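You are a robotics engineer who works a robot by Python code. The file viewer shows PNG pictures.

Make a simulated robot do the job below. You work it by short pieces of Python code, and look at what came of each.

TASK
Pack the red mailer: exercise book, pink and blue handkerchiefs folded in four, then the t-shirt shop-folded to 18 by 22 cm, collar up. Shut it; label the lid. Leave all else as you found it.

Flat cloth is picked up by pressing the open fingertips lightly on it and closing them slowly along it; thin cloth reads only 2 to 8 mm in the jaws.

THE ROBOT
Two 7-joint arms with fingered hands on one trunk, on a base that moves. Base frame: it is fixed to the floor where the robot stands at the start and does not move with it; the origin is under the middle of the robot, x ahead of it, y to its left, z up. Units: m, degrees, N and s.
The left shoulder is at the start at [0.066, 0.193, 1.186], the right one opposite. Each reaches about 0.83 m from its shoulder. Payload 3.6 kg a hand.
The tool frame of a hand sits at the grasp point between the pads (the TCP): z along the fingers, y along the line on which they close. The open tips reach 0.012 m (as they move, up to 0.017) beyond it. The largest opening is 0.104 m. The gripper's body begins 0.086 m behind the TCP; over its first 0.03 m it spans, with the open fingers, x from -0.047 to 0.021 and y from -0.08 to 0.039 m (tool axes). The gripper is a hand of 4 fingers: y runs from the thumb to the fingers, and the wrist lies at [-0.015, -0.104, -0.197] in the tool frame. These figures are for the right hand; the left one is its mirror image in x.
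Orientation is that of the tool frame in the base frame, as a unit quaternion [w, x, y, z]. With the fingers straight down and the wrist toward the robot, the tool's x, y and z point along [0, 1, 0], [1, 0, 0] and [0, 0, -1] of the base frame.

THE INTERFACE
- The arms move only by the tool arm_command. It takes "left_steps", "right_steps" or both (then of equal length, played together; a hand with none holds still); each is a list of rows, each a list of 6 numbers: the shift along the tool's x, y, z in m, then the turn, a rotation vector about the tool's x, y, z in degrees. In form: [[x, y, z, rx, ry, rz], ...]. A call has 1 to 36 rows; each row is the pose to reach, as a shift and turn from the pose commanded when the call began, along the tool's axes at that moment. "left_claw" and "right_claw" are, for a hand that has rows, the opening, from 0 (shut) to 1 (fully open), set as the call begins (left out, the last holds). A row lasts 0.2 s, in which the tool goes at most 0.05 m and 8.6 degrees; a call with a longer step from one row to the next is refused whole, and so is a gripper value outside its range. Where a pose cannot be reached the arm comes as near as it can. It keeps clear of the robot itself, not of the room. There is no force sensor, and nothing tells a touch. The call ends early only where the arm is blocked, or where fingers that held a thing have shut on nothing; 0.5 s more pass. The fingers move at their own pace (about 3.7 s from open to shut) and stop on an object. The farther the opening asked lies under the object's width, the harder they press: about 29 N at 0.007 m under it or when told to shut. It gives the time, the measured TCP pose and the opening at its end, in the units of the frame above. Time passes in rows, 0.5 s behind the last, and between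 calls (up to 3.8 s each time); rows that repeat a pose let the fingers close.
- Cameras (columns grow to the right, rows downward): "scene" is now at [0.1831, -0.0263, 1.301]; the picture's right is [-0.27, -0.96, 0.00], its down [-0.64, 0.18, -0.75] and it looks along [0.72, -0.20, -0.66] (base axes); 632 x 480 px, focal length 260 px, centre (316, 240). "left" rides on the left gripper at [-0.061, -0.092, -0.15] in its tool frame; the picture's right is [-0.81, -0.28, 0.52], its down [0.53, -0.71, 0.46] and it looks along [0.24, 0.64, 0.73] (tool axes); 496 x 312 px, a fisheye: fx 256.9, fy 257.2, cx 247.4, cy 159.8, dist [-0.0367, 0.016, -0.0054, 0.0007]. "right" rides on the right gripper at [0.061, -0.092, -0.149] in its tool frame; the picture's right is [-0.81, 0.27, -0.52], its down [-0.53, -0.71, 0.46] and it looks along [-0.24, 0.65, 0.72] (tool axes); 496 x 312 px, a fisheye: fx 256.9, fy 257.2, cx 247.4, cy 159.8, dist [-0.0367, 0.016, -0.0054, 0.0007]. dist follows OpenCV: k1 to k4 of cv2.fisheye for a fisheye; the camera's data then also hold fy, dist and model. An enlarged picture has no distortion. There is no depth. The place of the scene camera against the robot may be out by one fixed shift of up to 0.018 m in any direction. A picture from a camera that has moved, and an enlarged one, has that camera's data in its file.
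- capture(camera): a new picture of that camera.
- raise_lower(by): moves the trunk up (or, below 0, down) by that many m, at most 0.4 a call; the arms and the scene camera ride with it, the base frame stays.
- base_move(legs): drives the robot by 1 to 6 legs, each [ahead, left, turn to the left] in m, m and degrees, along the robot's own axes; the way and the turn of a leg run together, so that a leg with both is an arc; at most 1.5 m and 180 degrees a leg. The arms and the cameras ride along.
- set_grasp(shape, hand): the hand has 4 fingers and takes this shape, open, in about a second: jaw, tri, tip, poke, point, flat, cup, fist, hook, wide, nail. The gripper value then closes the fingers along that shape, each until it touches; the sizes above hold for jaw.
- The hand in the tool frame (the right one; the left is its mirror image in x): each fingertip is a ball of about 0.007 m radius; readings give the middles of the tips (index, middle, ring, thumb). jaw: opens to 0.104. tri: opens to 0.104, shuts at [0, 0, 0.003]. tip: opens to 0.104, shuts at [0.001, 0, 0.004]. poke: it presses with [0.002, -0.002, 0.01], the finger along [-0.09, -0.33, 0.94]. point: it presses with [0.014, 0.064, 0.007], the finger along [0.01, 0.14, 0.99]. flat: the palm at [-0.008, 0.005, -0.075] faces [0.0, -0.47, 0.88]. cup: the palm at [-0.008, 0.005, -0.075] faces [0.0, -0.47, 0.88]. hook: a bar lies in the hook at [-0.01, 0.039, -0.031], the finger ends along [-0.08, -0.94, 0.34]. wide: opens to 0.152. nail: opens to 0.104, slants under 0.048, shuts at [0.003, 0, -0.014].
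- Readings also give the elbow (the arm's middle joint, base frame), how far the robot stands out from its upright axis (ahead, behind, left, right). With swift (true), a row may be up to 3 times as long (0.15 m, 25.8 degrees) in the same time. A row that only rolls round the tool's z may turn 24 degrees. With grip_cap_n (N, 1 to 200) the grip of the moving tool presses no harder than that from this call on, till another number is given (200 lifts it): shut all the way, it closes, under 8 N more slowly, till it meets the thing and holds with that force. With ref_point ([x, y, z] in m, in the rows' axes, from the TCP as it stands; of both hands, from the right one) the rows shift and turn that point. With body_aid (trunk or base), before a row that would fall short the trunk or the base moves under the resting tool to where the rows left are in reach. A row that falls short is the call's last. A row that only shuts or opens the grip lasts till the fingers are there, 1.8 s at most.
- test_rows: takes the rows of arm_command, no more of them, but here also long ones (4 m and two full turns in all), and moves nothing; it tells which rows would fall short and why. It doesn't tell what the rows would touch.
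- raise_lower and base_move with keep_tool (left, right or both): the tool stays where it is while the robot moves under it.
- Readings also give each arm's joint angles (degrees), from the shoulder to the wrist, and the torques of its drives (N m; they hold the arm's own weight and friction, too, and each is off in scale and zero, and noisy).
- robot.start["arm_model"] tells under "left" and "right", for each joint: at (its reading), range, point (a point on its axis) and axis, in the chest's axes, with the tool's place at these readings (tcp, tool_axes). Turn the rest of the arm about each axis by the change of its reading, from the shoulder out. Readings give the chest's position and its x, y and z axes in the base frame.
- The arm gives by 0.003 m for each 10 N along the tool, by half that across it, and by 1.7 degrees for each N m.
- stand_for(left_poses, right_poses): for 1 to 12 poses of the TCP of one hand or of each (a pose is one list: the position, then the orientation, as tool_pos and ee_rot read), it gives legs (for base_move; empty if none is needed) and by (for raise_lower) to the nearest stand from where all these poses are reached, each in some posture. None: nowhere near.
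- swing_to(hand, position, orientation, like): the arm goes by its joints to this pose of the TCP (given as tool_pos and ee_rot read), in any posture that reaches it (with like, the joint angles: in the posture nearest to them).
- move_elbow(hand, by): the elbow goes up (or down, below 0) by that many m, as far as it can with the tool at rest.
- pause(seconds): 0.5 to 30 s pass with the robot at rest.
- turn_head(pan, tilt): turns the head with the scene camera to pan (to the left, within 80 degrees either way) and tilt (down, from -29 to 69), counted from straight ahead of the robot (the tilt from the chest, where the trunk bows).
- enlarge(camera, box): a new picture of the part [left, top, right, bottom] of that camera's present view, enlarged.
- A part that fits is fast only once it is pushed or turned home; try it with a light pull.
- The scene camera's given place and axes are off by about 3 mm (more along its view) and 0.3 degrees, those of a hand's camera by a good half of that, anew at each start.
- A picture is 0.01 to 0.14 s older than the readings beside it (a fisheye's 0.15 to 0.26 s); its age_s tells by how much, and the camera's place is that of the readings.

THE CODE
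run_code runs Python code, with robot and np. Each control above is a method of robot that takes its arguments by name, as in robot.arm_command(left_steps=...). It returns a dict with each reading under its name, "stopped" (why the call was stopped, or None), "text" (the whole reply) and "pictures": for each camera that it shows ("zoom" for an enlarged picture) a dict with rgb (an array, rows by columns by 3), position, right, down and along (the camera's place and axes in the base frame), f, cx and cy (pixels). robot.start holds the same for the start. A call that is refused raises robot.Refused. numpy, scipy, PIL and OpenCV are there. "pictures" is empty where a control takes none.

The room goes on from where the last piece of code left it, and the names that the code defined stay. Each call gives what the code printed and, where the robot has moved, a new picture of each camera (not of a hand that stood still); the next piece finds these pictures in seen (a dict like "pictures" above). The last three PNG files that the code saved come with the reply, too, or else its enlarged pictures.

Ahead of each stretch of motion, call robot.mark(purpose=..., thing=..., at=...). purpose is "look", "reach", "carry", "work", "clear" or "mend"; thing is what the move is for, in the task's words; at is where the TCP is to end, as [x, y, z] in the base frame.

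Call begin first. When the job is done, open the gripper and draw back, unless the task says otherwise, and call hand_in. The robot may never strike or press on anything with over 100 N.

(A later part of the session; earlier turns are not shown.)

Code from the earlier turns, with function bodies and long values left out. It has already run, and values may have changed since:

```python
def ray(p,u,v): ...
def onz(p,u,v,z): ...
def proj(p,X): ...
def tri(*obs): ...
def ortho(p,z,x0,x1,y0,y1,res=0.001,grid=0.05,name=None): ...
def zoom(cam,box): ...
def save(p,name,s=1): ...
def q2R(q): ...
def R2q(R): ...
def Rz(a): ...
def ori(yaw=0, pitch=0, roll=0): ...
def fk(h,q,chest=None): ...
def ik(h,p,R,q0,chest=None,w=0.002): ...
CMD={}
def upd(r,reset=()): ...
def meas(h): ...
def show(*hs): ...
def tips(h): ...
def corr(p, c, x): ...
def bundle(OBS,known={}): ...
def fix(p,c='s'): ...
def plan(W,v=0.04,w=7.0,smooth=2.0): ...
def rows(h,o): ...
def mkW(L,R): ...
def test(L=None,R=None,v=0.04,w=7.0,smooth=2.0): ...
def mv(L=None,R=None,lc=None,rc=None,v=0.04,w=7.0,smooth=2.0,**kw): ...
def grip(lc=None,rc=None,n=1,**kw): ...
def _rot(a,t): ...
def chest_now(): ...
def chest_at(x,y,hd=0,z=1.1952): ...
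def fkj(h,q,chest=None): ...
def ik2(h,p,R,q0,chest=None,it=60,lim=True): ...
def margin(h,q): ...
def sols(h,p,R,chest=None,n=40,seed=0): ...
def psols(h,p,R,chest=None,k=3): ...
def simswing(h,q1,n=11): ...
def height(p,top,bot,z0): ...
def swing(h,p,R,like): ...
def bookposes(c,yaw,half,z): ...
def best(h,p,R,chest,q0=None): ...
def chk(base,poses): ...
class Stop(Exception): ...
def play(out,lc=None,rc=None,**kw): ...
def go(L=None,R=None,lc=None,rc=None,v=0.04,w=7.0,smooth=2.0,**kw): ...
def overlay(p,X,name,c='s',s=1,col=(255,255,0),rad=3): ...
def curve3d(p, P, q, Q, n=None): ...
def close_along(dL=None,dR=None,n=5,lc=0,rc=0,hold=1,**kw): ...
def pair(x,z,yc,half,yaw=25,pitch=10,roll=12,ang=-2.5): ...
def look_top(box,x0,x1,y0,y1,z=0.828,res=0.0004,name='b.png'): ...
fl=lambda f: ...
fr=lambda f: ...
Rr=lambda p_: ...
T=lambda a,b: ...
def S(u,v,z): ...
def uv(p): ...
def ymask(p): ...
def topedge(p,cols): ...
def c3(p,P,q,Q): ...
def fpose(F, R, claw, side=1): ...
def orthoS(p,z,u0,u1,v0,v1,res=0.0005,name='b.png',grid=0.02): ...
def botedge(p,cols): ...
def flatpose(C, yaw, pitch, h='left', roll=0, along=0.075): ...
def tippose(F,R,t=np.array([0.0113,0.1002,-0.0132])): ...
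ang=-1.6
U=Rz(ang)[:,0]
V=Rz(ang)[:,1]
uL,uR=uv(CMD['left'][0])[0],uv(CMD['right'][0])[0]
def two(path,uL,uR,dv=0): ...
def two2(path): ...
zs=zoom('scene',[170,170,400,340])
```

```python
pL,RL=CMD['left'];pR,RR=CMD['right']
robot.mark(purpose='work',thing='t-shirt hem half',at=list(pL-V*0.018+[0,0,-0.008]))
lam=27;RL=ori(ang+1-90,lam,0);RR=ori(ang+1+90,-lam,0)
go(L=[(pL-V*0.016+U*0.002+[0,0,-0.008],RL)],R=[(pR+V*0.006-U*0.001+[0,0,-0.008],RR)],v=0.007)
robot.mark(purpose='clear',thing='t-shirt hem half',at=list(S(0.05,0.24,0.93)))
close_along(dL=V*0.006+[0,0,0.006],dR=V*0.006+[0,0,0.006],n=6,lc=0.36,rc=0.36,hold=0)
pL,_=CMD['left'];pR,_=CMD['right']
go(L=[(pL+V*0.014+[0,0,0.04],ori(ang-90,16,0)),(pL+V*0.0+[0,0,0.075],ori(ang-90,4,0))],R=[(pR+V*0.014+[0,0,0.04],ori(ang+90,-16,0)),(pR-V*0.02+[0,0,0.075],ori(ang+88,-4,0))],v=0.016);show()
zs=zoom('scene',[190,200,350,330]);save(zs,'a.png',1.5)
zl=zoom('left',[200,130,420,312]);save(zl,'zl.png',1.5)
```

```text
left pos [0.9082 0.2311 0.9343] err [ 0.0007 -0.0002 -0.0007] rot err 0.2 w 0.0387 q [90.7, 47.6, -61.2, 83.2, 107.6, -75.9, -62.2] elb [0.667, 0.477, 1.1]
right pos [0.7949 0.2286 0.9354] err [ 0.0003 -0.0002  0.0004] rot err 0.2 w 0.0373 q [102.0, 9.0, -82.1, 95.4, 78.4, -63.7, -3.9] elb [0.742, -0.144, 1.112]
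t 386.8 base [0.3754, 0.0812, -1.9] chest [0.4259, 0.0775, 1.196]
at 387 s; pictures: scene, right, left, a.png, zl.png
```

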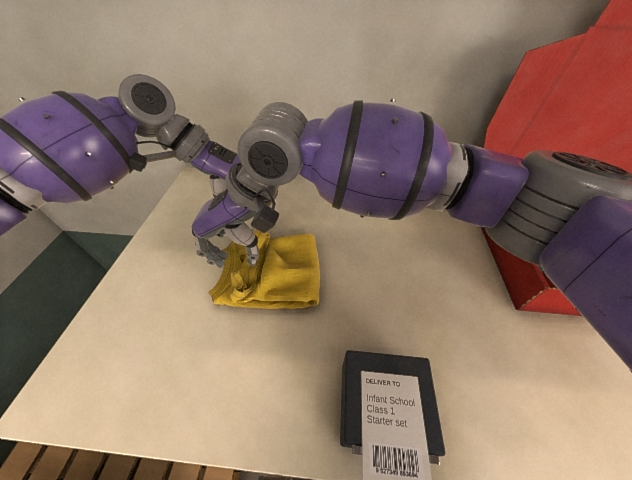

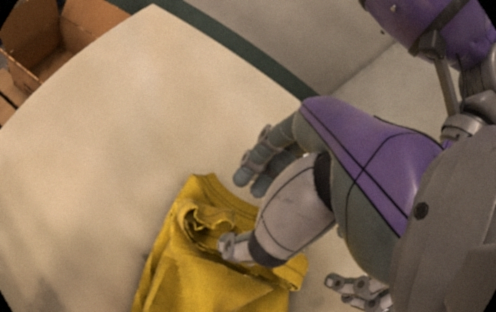

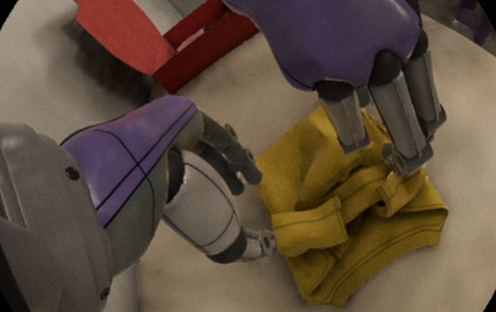

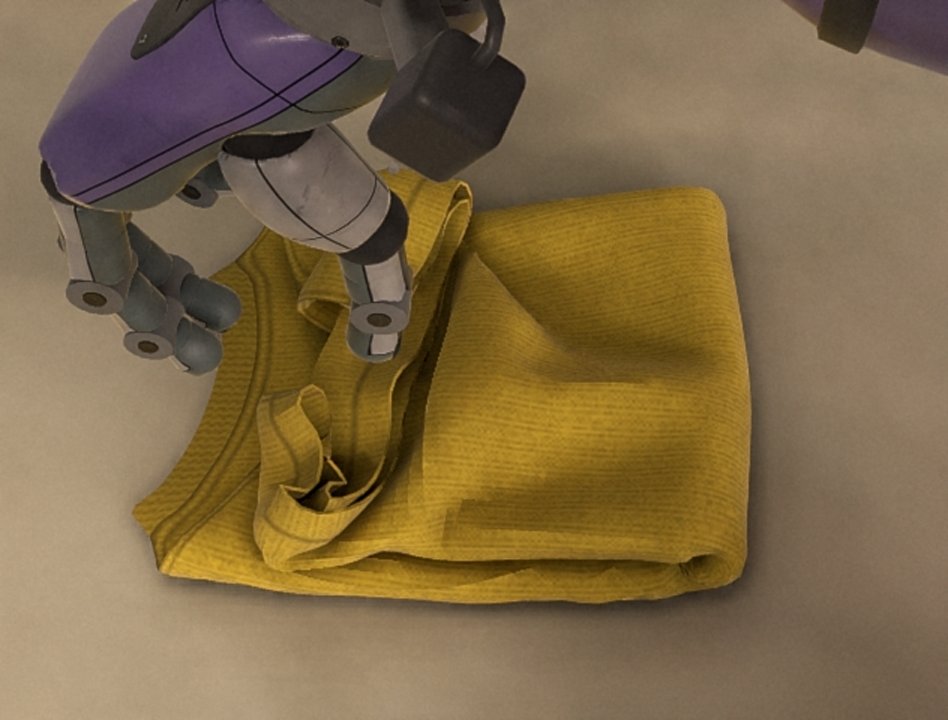

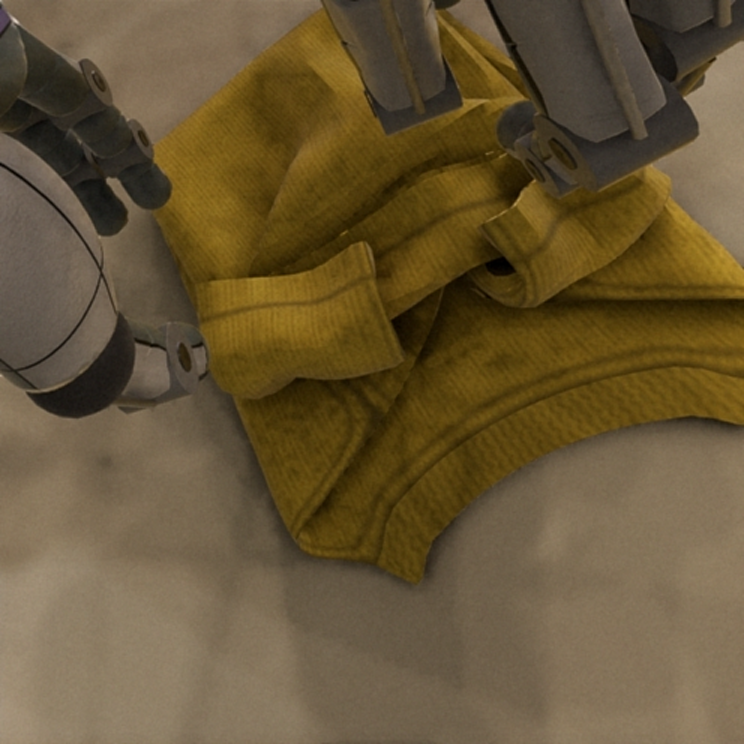

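```python
zr=zoom('right',[120,150,320,312]);save(zr,'zr.png',2)
save(zl,'zl.png',2)
orthoS(fix(zs),0.835,-0.14,0.14,0.05,0.40,res=0.0004)
```

```text
at 387 s; pictures: zr.png, zl.png, b.png
```

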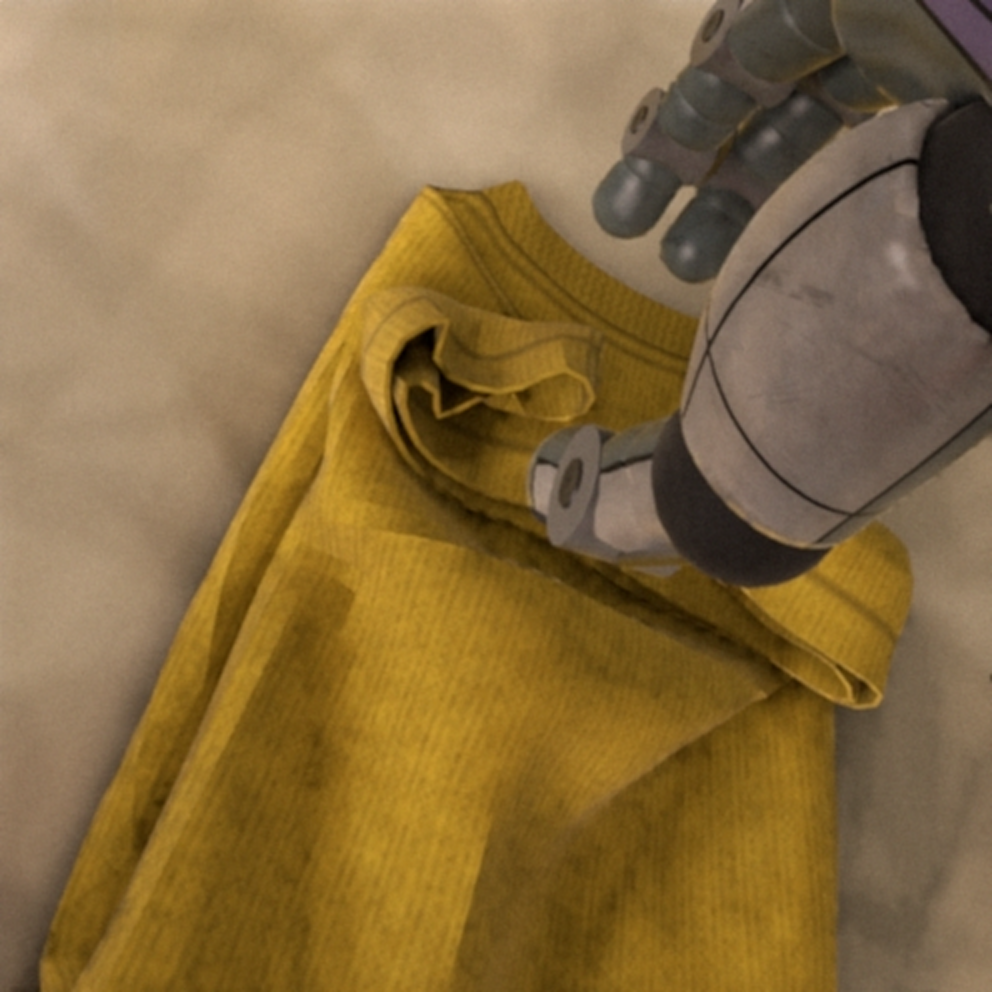

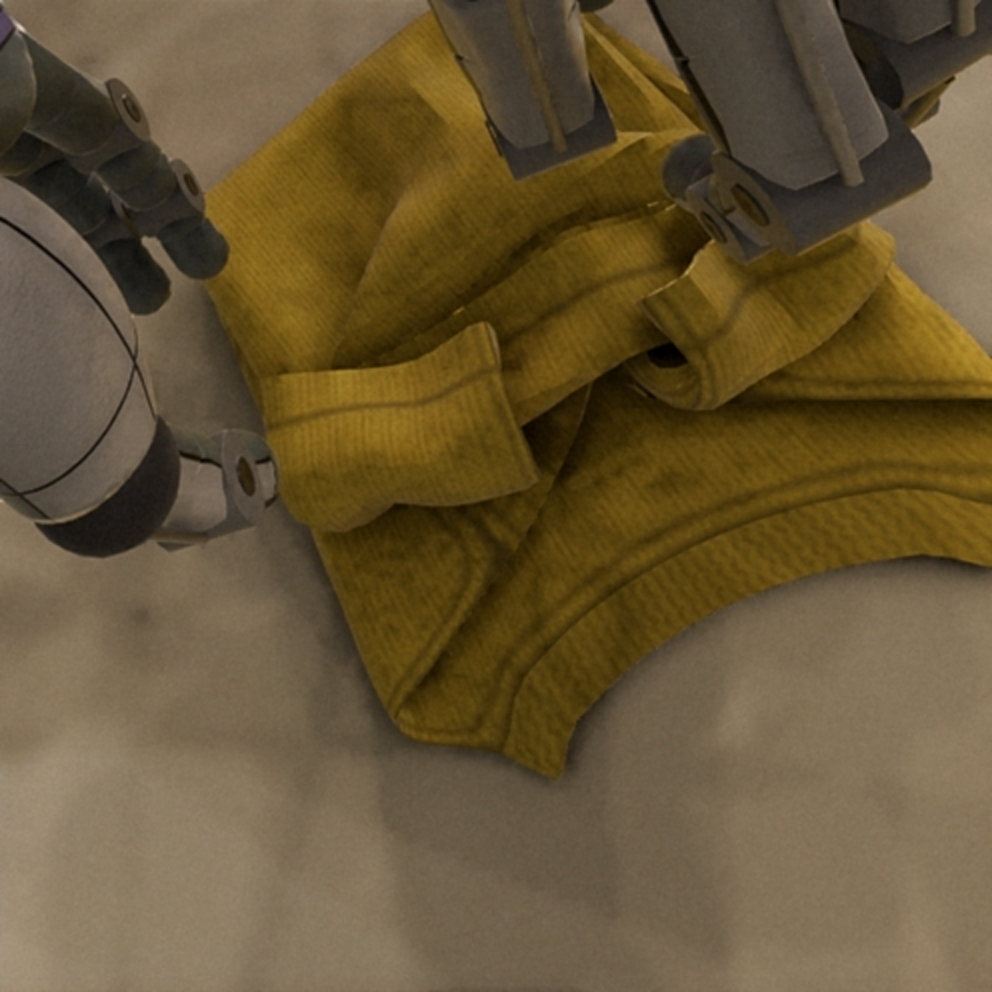

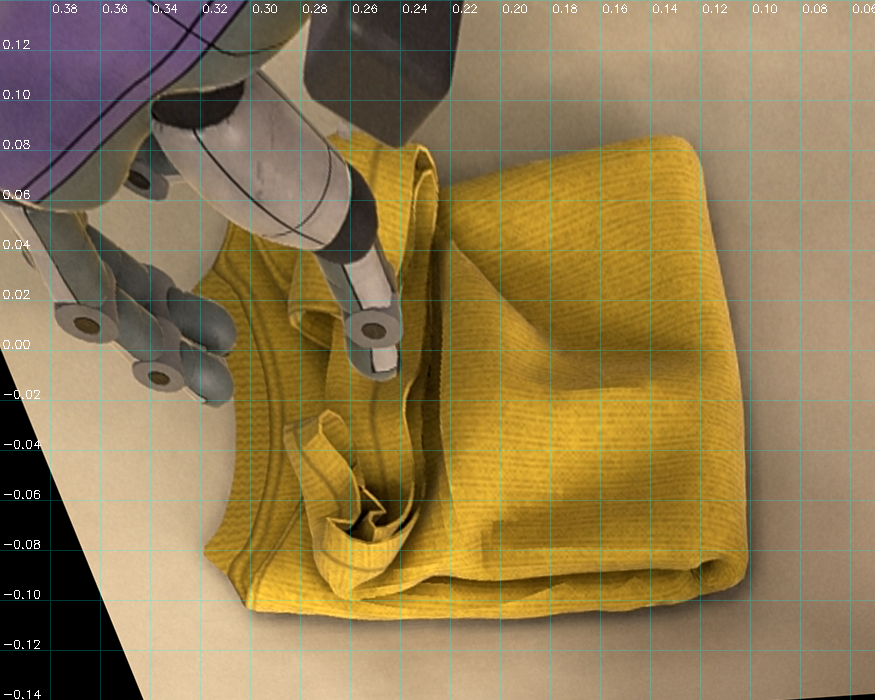

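```python
s_,l_,r_=fix(zs),fix(zl,'l'),fix(zr,'r')
for nm,obs in dict(farcorner=[(s_,466/1.5,186/1.5),(r_,872/2,706/2)],nearflapend=[(s_,312/1.5,386/1.5),(r_,588/2,392/2),(l_,645/2,298/2)],nearkink=[(s_,282/1.5,488/1.5),(r_,437/2,328/2)],
   wr=[(s_,477/1.5,254/1.5),(r_,765/2,696/2)],hpsN=[(s_,133/1.5,513/1.5),(r_,520/2,181/2)],k2=[(s_,327/1.5,457/1.5),(r_,438/2,415/2)]).items():
    X,e=tri(*obs);print(nm,uv(X),round(X[2],4),e)
E=c3(s_,[(391/1.5,400/1.5),(385/1.5,460/1.5),(365/1.5,490/1.5)],r_,[(398/2,400/2),(415/2,450/2),(455/2,478/2),(520/2,505/2),(620/2,560/2),(680/2,590/2)])
E=c3(s_,[(428/1.5,380/1.5),(424/1.5,440/1.5)],r_,[(380/2,532/2),(470/2,548/2),(560/2,580/2),(680/2,640/2)])
E=c3(s_,[(450/1.5,559/1.5),(560/1.5,558/1.5),(660/1.5,562/1.5)],r_,[(325/2,460/2),(280/2,545/2),(200/2,730/2),(130/2,880/2),(80/2,980/2)])
print('hpsF',uv(onz(l_,558/2,778/2,0.824)),'hpsN',uv(onz(r_,520/2,181/2,0.824)),uv(onz(s_,133/1.5,513/1.5,0.824)))
```

```text
farcorner [0.0253 0.2102] 0.8976 [0.0005, 0.0005]
nearflapend [-0.0472  0.2546] 0.8692 [0.0006, 0.0011, 0.0008]
nearkink [-0.0889  0.2519] 0.8718 [0.0017, 0.0017]
wr [0.0269 0.2119] 0.8558 [0.0005, 0.0005]
hpsN [-0.0743  0.3253] 0.8202 [0.0, 0.0]
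k2 [-0.0845  0.2323] 0.8866 [0.004, 0.004]
(260.6666666666667, 266.6666666666667) [0.7755 0.1945 0.9283] uv [-0.088   0.2073] 0.0
(256.6666666666667, 306.6666666666667) [0.792  0.2111 0.8653] uv [-0.0719  0.2244] 0.0
(243.33333333333334, 326.6666666666667) [0.781  0.2158 0.8641] uv [-0.0831  0.2288] 0.0
(285.3333333333333, 253.33333333333334) [0.795  0.1897 0.9104] uv [-0.0684  0.2031] 0.0
(282.6666666666667, 293.3333333333333) [0.7716 0.1861 0.9129] uv [-0.0917  0.1988] 0.0003
(300.0, 372.6666666666667) [0.7693 0.1892 0.8397] uv [-0.0941  0.2018] 0.0002
(373.3333333333333, 372.0) [0.7699 0.151  0.8425] uv [-0.0924  0.1637] 0.0
(440.0, 374.6666666666667) [0.769  0.1169 0.844 ] uv [-0.0923  0.1295] 0.0
hpsF [0.032  0.3281] hpsN [-0.0751  0.323 ] [-0.0762  0.3234]
at 387 s; pictures: none, as the robot has not moved
```

```python
for nm,obs in dict(farcorner=[(s_,466/1.5,186/1.5),(r_,872/2,706/2),(l_,262/2,377/2)],farflapbase=[(s_,300/1.5,300/1.5),(l_,538/2,482/2)],wr=[(s_,477/1.5,254/1.5),(l_,333/2,350/2)],
   wr2=[(s_,565/1.5,350/1.5),(l_,392/2,215/2)],nearflapbase=[(s_,260/1.5,400/1.5),(l_,705/2,405/2)],farspine=[(s_,715/1.5,192/1.5),(l_,203/2,195/2)]).items():
    X,e=tri(*obs);print(nm,uv(X),round(X[2],4),e)
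print('hem edge mid');E=c3(s_,[(391/1.5,400/1.5),(400/1.5,370/1.5),(385/1.5,450/1.5)],l_,[(470/2,305/2),(520/2,262/2),(575/2,235/2),(630/2,222/2),(680/2,205/2)])
print('crest of hem half');E=c3(s_,[(440/1.5,330/1.5),(428/1.5,380/1.5),(424/1.5,440/1.5)],l_,[(335/2,365/2),(420/2,325/2),(500/2,255/2),(560/2,215/2),(640/2,190/2),(690/2,170/2)])
```

```text
farcorner [0.0524 0.2187] 0.8661 [0.0013, 0.0012, 0.0006]
farflapbase [-0.0007  0.2757] 0.8552 [0.001, 0.001]
wr [0.0322 0.2135] 0.8502 [0.0011, 0.0011]
wr2 [-0.0045  0.174 ] 0.8411 [0.0014, 0.0014]
nearflapbase [-0.044   0.2776] 0.8546 [0.0006, 0.0006]
farspine [0.0579 0.1244] 0.8564 [0.0053, 0.0053]
hem edge mid
(260.6666666666667, 266.6666666666667) [0.8172 0.2142 0.8636] uv [-0.0469  0.2282] 0.0
(266.6666666666667, 246.66666666666666) [0.8288 0.213  0.8652] uv [-0.0353  0.2273] 0.0
(256.6666666666667, 300.0) [0.8016 0.2147 0.8557] uv [-0.0625  0.2283] 0.0
crest of hem half
(293.3333333333333, 220.0) [0.8536 0.2045 0.8556] uv [-0.0102  0.2195] 0.0001
(285.3333333333333, 253.33333333333334) [0.8283 0.2037 0.8602] uv [-0.0355  0.218 ] 0.0
(282.6666666666667, 293.3333333333333) [0.8077 0.2025 0.8534] uv [-0.0561  0.2162] 0.0001
at 387 s; pictures: none, as the robot has not moved
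```

```python
robot.mark(purpose='mend',thing='t-shirt hem, curled back',at=list(S(-0.022,0.14,0.838)))
RF=ori(-84,9,0);RRp=ori(ang+88,6,0)
pF=tippose(S(-0.018,0.245,0.905),RF)[0];print(pF,uv(pF))
r=go(L=[(pF+[0.035,-0.02,0.045],ori(-88,6,0)),(pF+[0.008,-0.004,0.015],RF),(pF+[0,0,0.005],RF)],R=[(S(-0.045,0.165,0.905),ori(ang+88,2,0)),(S(-0.024,0.14,0.868),RRp),(S(-0.022,0.14,0.838),RRp)],rc=0.08,v=[0.025,0.016,0.008]);show()
print(uv(tips('right')),tips('right')[:,2])
r=robot.set_grasp(shape='flat',hand='left');upd(r);print(uv(tips('left')),tips('left')[:,2])
zs=zoom('scene',[170,190,350,330]);save(zs,'a.png',1.5)
```

```text
[0.8252 0.3254 0.8763] [-0.042   0.3396]
left pos [0.8255 0.3252 0.8805] err [ 0.0003 -0.0002 -0.0008] rot err 0.3 w 0.0387 q [71.7, 70.8, -57.5, 97.0, 119.6, -61.9, -74.2] elb [0.557, 0.553, 1.11]
right pos [0.8397 0.1263 0.8404] err [0.0001 0.0009 0.0024] rot err 0.2 w 0.0088 q [87.8, 27.5, -80.4, 93.0, 86.4, -49.0, -32.9] elb [0.692, -0.241, 1.052]
t 389.9 base [0.3754, 0.0811, -1.9] chest [0.4255, 0.0774, 1.1965]
[[-0.0296  0.1519]
 [-0.0117  0.1515]
 [ 0.0028  0.1272]
 [-0.0226  0.1287]] [0.8388 0.838  0.8959 0.836 ]
[[-0.0424  0.2495]
 [-0.0188  0.2415]
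 [ 0.0029  0.255 ]
 [-0.081   0.2873]] [0.916  0.9124 0.9153 0.9345]
at 391 s; pictures: scene, right, left, a.png
```

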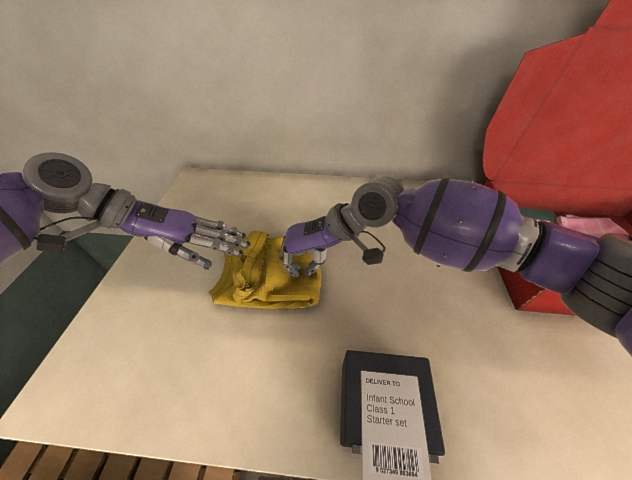

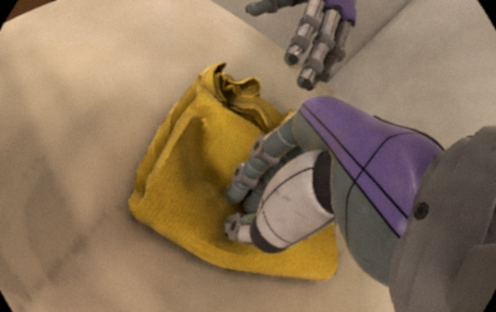

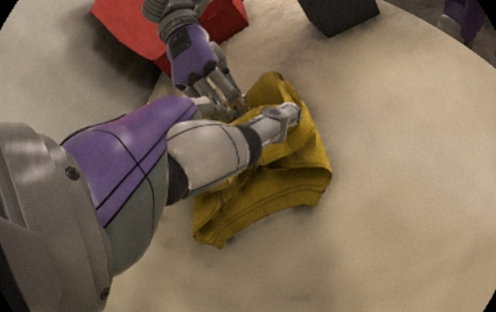

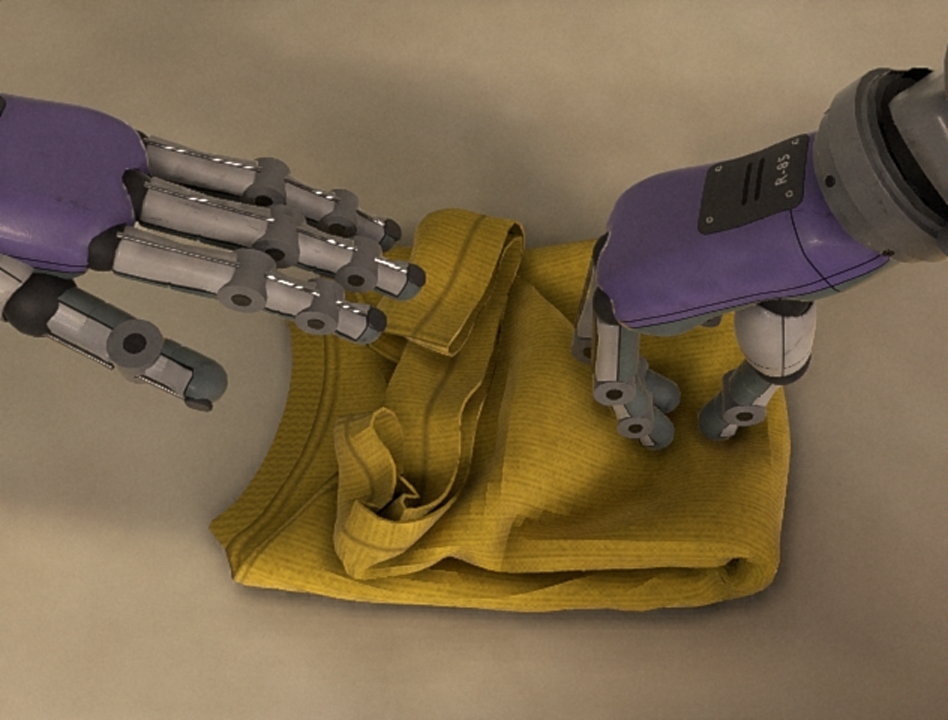

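```python
RF=ori(-86,3,0)
robot.mark(purpose='mend',thing='t-shirt hem, curled back',at=list(tippose(S(-0.016,0.325,0.83),RF)[0]))
r=go(L=[tippose(S(-0.017,0.224,0.868),RF),tippose(S(-0.017,0.226,0.838),RF),tippose(S(-0.017,0.27,0.833),RF),tippose(S(-0.018,0.305,0.830),RF)],v=[0.016,0.010,0.010,0.010],smooth=1.0);show()
print(uv(tips('left')),tips('left')[:,2])
zs=zoom('scene',[170,190,350,330]);save(zs,'a.png',1.5)
zr=zoom('right',[120,30,320,230]);save(zr,'zr.png',1.5)
```

```text
left pos [0.8303 0.3884 0.8116] err [ 0.0003 -0.0001  0.    ] rot err 0.2 w 0.0 q [69.0, 67.3, -59.5, 82.6, 116.9, -65.9, -86.8] elb [0.564, 0.545, 1.091]
right pos [0.8399 0.126  0.8406] err [0.0003 0.0006 0.0026] rot err 0.4 w 0.0088 q [87.8, 27.7, -80.2, 93.1, 86.6, -48.9, -33.2] elb [0.691, -0.242, 1.051]
t 394.2 base [0.3754, 0.0811, -1.9] chest [0.4256, 0.0774, 1.1956]
[[-0.0413  0.3079]
 [-0.0186  0.2991]
 [ 0.0037  0.3104]
 [-0.0733  0.3451]] [0.8402 0.837  0.8409 0.8618]
at 394 s; pictures: scene, left, a.png, zr.png
```

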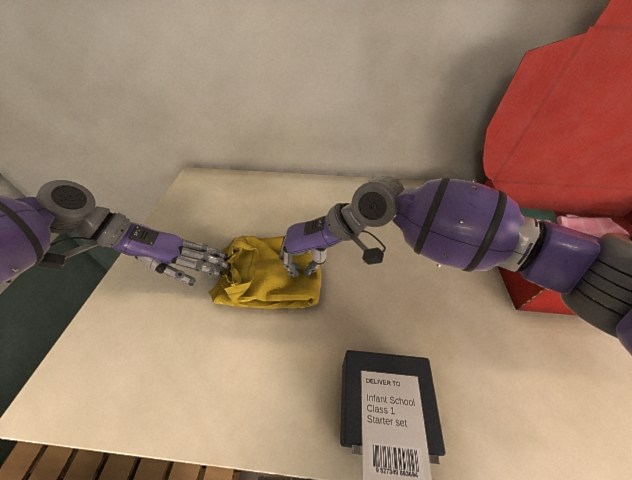

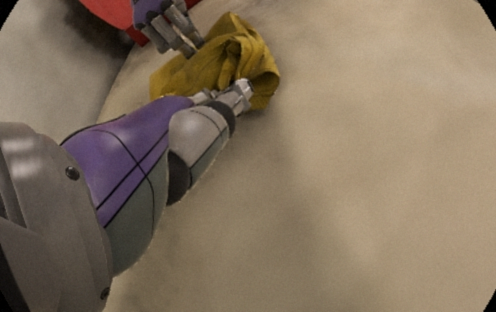

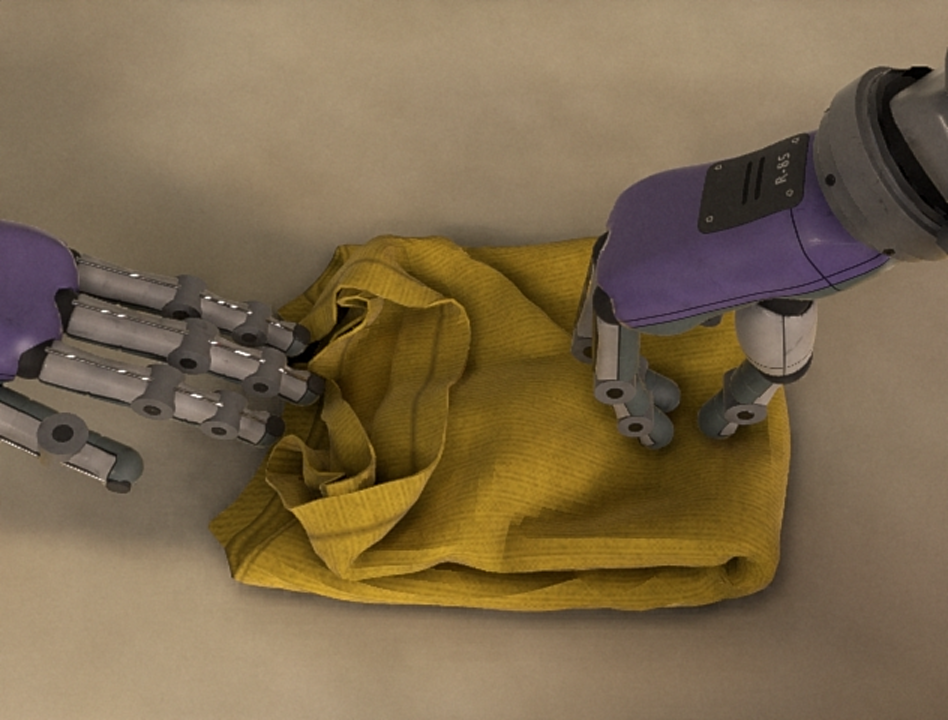

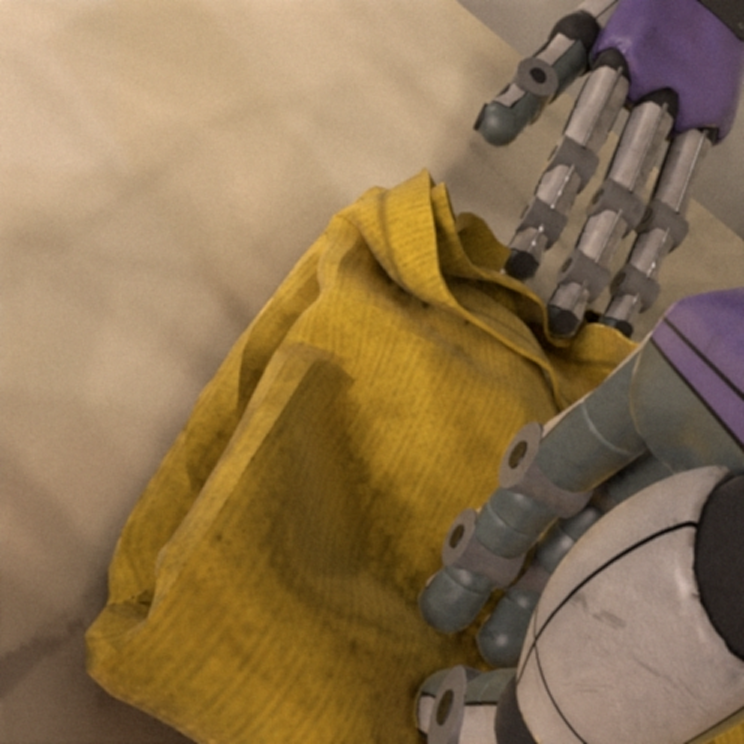

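```python
r=go(L=[tippose(S(-0.018,0.335,0.829),RF),tippose(S(-0.018,0.345,0.86),RF),tippose(S(-0.016,0.30,0.90),RF),tippose(S(-0.014,0.245,0.905),RF)],v=[0.010,0.018,0.025,0.025],smooth=1.0);show('left')
zs=zoom('scene',[170,190,350,330]);save(zs,'a.png',1.5)
zr=zoom('right',[120,30,320,230]);save(zr,'zr.png',1.5)
zl=zoom('left',[170,70,360,260]);save(zl,'zl.png',1.5)
```

```text
left pos [0.8327 0.3279 0.8864] err [ 0.0004 -0.0005 -0.0002] rot err 0.2 w 0.0 q [76.4, 68.5, -58.7, 97.1, 112.5, -66.8, -68.4] elb [0.572, 0.547, 1.11]
t 396.8 base [0.3754, 0.0812, -1.9] chest [0.4257, 0.0775, 1.1956]
at 397 s; pictures: scene, right, left, a.png, zr.png, zl.png
```

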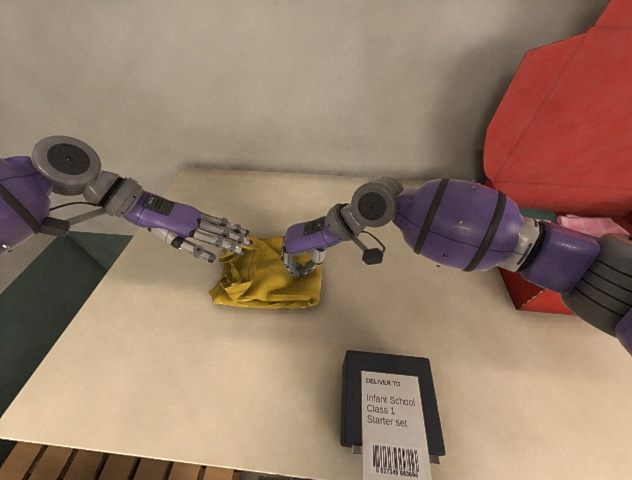

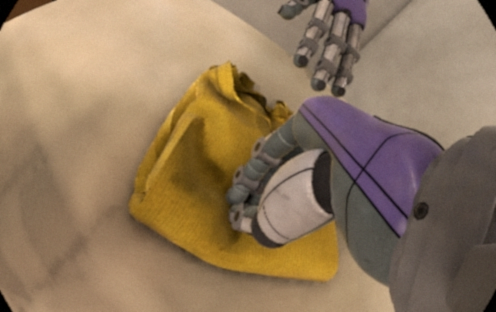

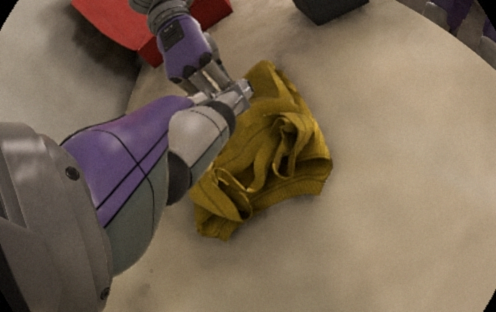

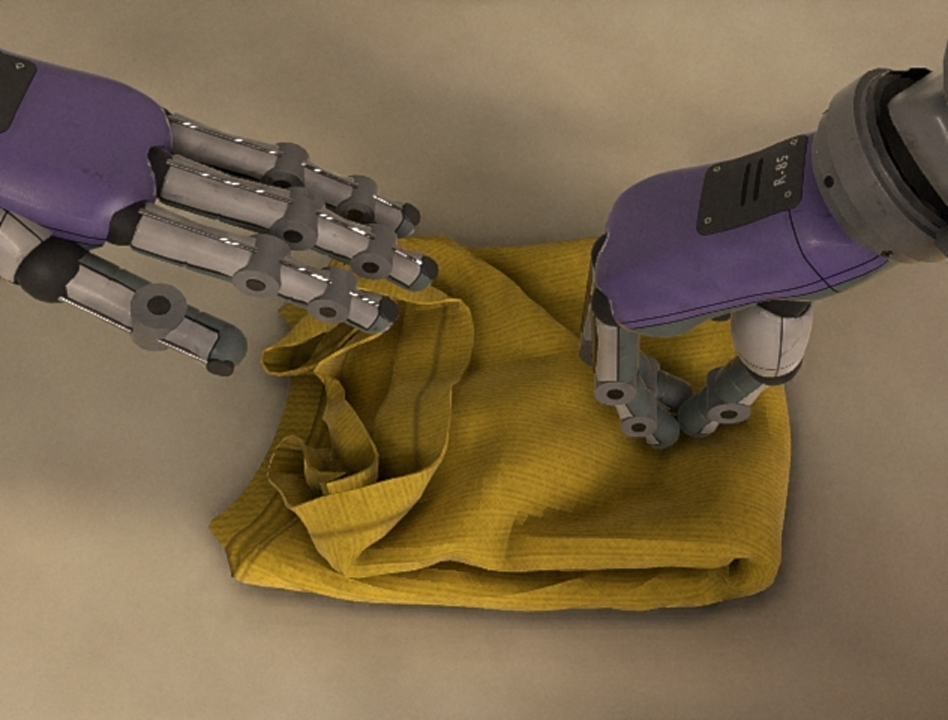

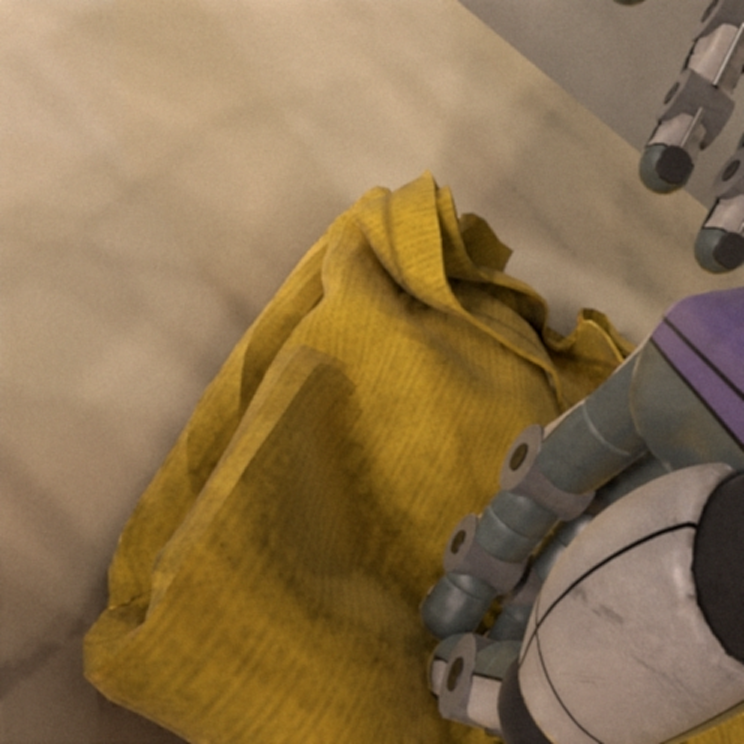

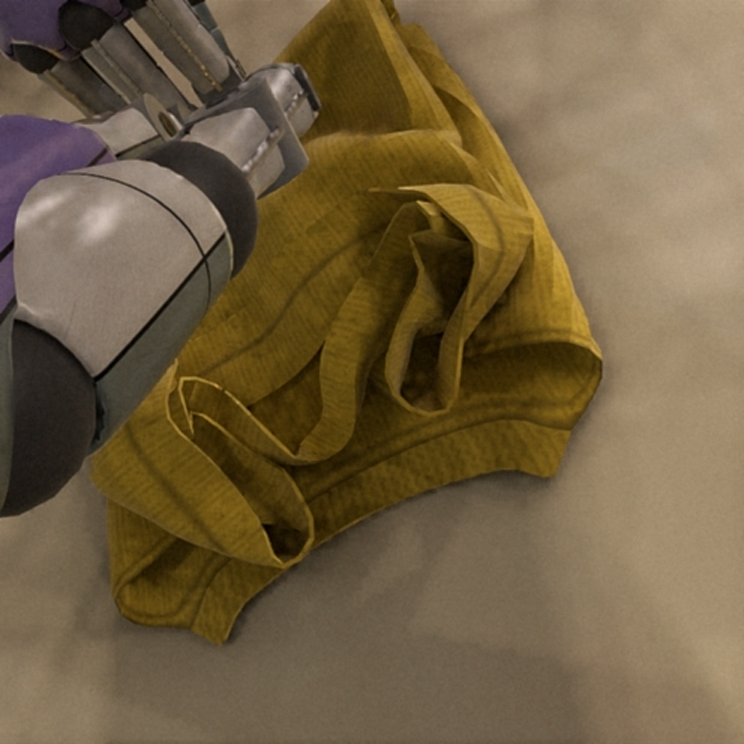

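```python
show('right');print(uv(tips('right')),tips('right')[:,2])
s_,l_,r_=fix(zs),fix(zl,'l'),fix(zr,'r')
for nm,obs in dict(farflapend=[(s_,264/1.5,352/1.5),(l_,280/1.5,567/1.5)],nearflapend=[(s_,272/1.5,440/1.5),(l_,420/1.5,412/1.5)],nearcorner=[(s_,292/1.5,507/1.5),(l_,530/1.5,210/1.5),(r_,430/1.5,174/1.5)],back=[(s_,325/1.5,375/1.5),(l_,305/1.5,462/1.5)]).items():
    X,e=tri(*obs);print(nm,uv(X),round(X[2],4),e)
for px in[(470,310),(468,365),(450,390),(443,450),(420,477)]: print(px,uv(onz(s_,px[0]/1.5,px[1]/1.5,0.856)))
```

```text
right pos [0.8397 0.1266 0.8401] err [0.0001 0.0012 0.0021] rot err 0.4 w 0.0055 q [87.7, 27.6, -80.2, 93.1, 86.6, -48.8, -33.1] elb [0.691, -0.242, 1.051]
t 396.8 base [0.3754, 0.0812, -1.9] chest [0.4257, 0.0775, 1.1956]
[[-0.0302  0.1499]
 [-0.0133  0.1469]
 [ 0.0026  0.1262]
 [-0.0236  0.1359]] [0.8375 0.8371 0.9012 0.8383]
farflapend [-0.      0.3214] 0.8376 [0.0012, 0.0012]
nearflapend [-0.0508  0.3007] 0.8461 [0.0018, 0.0018]
nearcorner [-0.0919  0.2742] 0.8647 [0.0041, 0.0096, 0.0065]
back [-0.0119  0.2925] 0.8375 [0.0007, 0.0007]
(470, 310) [0.0125 0.2339]
(468, 365) [-0.0149  0.2289]
(450, 390) [-0.0273  0.2334]
(443, 450) [-0.0546  0.23  ]
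(420, 477) [-0.0668  0.2359]
at 397 s; pictures: none, as the robot has not moved
```

```python
RF=ori(-87,-5,0)
r=go(L=[tippose(S(-0.02,0.231,0.868),RF),tippose(S(-0.02,0.232,0.831),RF),tippose(S(-0.02,0.28,0.826),RF),tippose(S(-0.02,0.318,0.823),RF)],v=[0.016,0.010,0.009,0.009],smooth=1.0);show('left')
print(uv(tips('left')),tips('left')[:,2])
zs=zoom('scene',[170,190,350,330]);save(zs,'a.png',1.5)
zr=zoom('right',[120,30,320,230]);save(zr,'zr.png',1.5)
```

```text
left pos [0.8304 0.4027 0.8188] err [ 0.0004 -0.0008  0.0002] rot err 0.4 w 0.0959 q [72.6, 68.2, -61.7, 86.0, 108.5, -67.3, -80.5] elb [0.567, 0.547, 1.101]
t 400.3 base [0.3754, 0.0811, -1.9] chest [0.4254, 0.0774, 1.1966]
[[-0.0433  0.3193]
 [-0.0203  0.3096]
 [ 0.0017  0.3208]
 [-0.0744  0.3538]] [0.8344 0.8298 0.835  0.8611]
at 400 s; pictures: scene, left, a.png, zr.png
```

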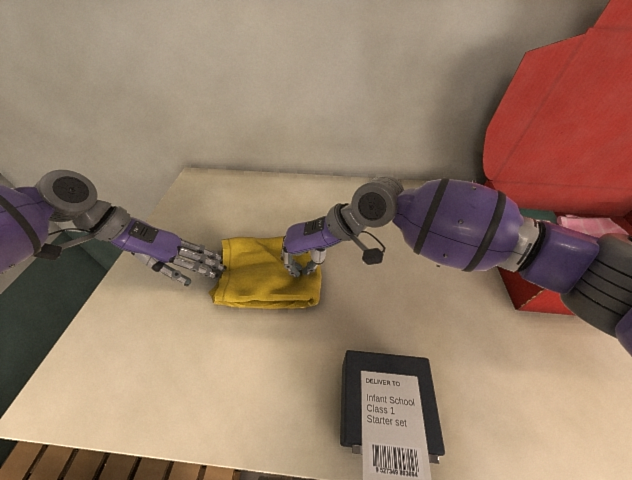

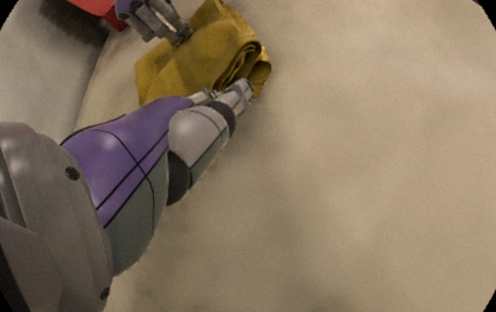

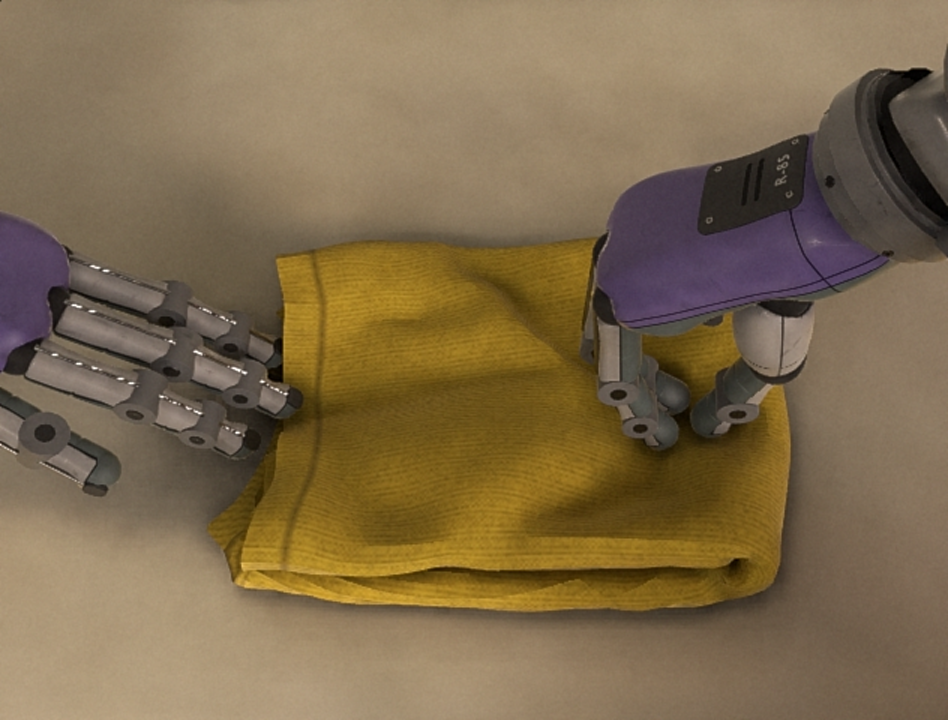

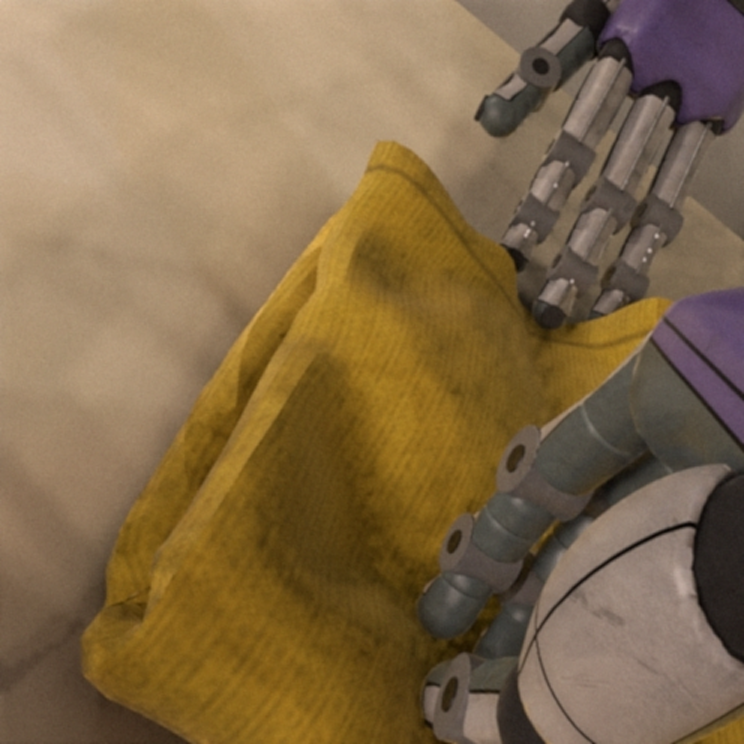

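```python
robot.mark(purpose='clear',thing='t-shirt hem',at=list(tippose(S(-0.01,0.30,0.905),ori(-86,8,0))[0]))
r=go(L=[tippose(S(-0.02,0.322,0.85),RF),tippose(S(-0.01,0.305,0.905),ori(-86,8,0))],v=[0.012,0.022]);show('left')
zs=zoom('scene',[170,190,350,330]);save(zs,'a.png',1.5)
zr=zoom('right',[120,30,320,230]);save(zr,'zr.png',1.5)
zl=zoom('left',[170,50,360,240]);save(zl,'zl.png',1.5)
```

```text
left pos [0.8387 0.3858 0.8782] err [ 0.0006 -0.0005  0.0002] rot err 0.2 w 0.0959 q [72.5, 69.9, -55.5, 84.3, 122.2, -72.1, -84.6] elb [0.562, 0.551, 1.109]
t 402.1 base [0.3754, 0.0812, -1.9] chest [0.4255, 0.0774, 1.1966]
at 402 s; pictures: scene, left, a.png, zr.png, zl.png
```

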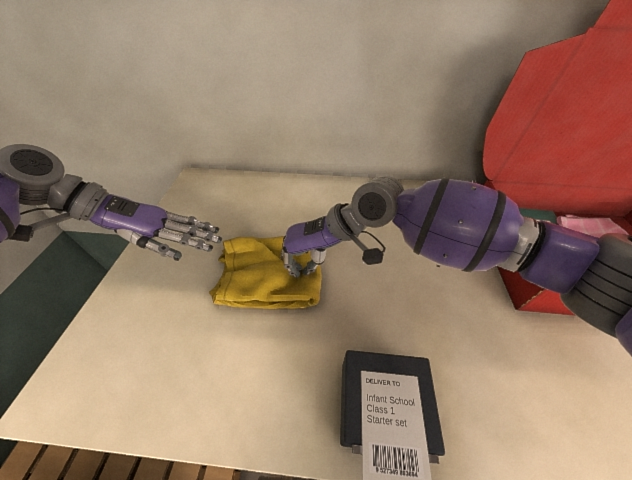

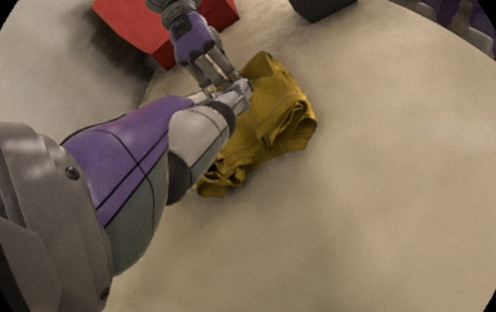

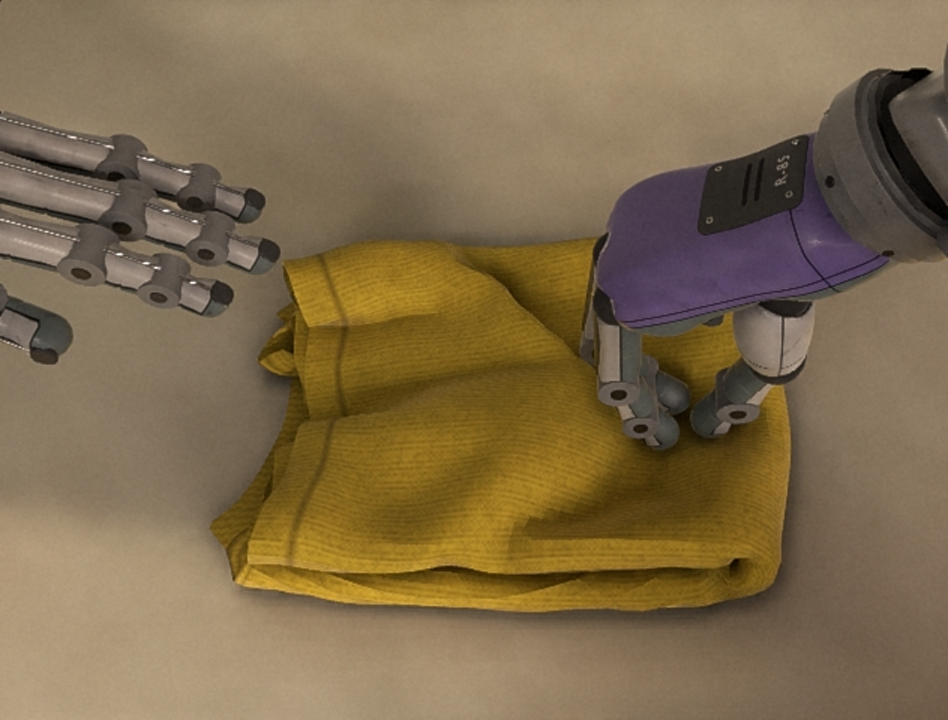

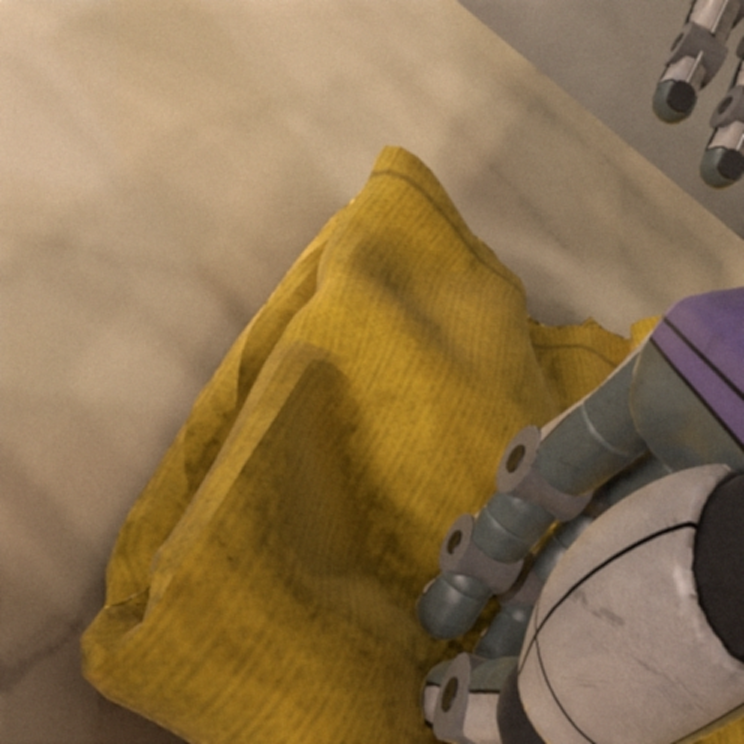

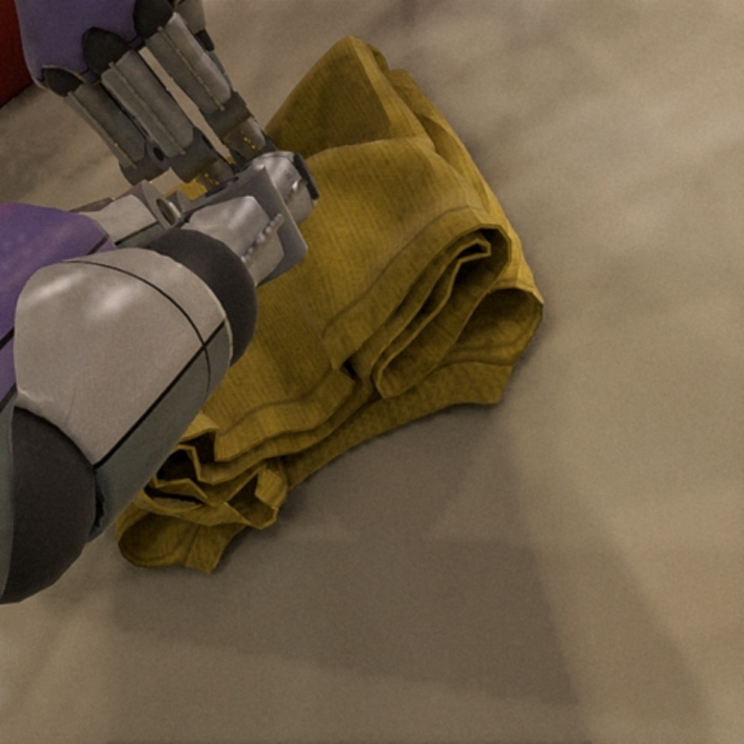

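```python
robot.mark(purpose='reach',thing='folded t-shirt, spine',at=list(S(0.04,0.12,0.885)))
r=robot.set_grasp(shape='tri',hand='left');upd(r)
RL=ori(ang+3-90,-6,0);RR=ori(ang+3+90,7,0)
r=go(L=[(S(-0.005,0.35,0.915),ori(-87,4,0)),(S(0.035,0.22,0.92),ori(-88,-2,0)),(S(0.04,0.121,0.895),RL)],R=[(S(-0.024,0.137,0.862),RR),(S(-0.055,0.12,0.89),RR),(S(-0.064,0.115,0.89),RR)],lc=0.38,rc=0.38,v=[0.016,0.03,0.025]);show()
zs=zoom('scene',[190,200,360,330]);save(zs,'a.png',1.5)
zr=zoom('right',[110,110,370,312]);save(zr,'zr.png',2)
zl=zoom('left',[190,80,420,312]);save(zl,'zl.png',2)
```

```text
left pos [0.9015 0.1042 0.8951] err [ 0.0005 -0.0004  0.0001] rot err 0.3 w 0.0393 q [93.5, 30.8, -70.6, 85.4, 89.1, -70.3, -39.3] elb [0.716, 0.398, 1.086]
right pos [0.7971 0.1015 0.8902] err [ 0.0002 -0.      0.0002] rot err 0.3 w 0.0413 q [90.5, 35.6, -78.6, 107.0, 89.7, -52.7, -30.9] elb [0.679, -0.281, 1.074]
t 406.6 base [0.3753, 0.0812, -1.9] chest [0.4257, 0.0775, 1.1965]
at 407 s; pictures: scene, right, left, a.png, zr.png, zl.png
```

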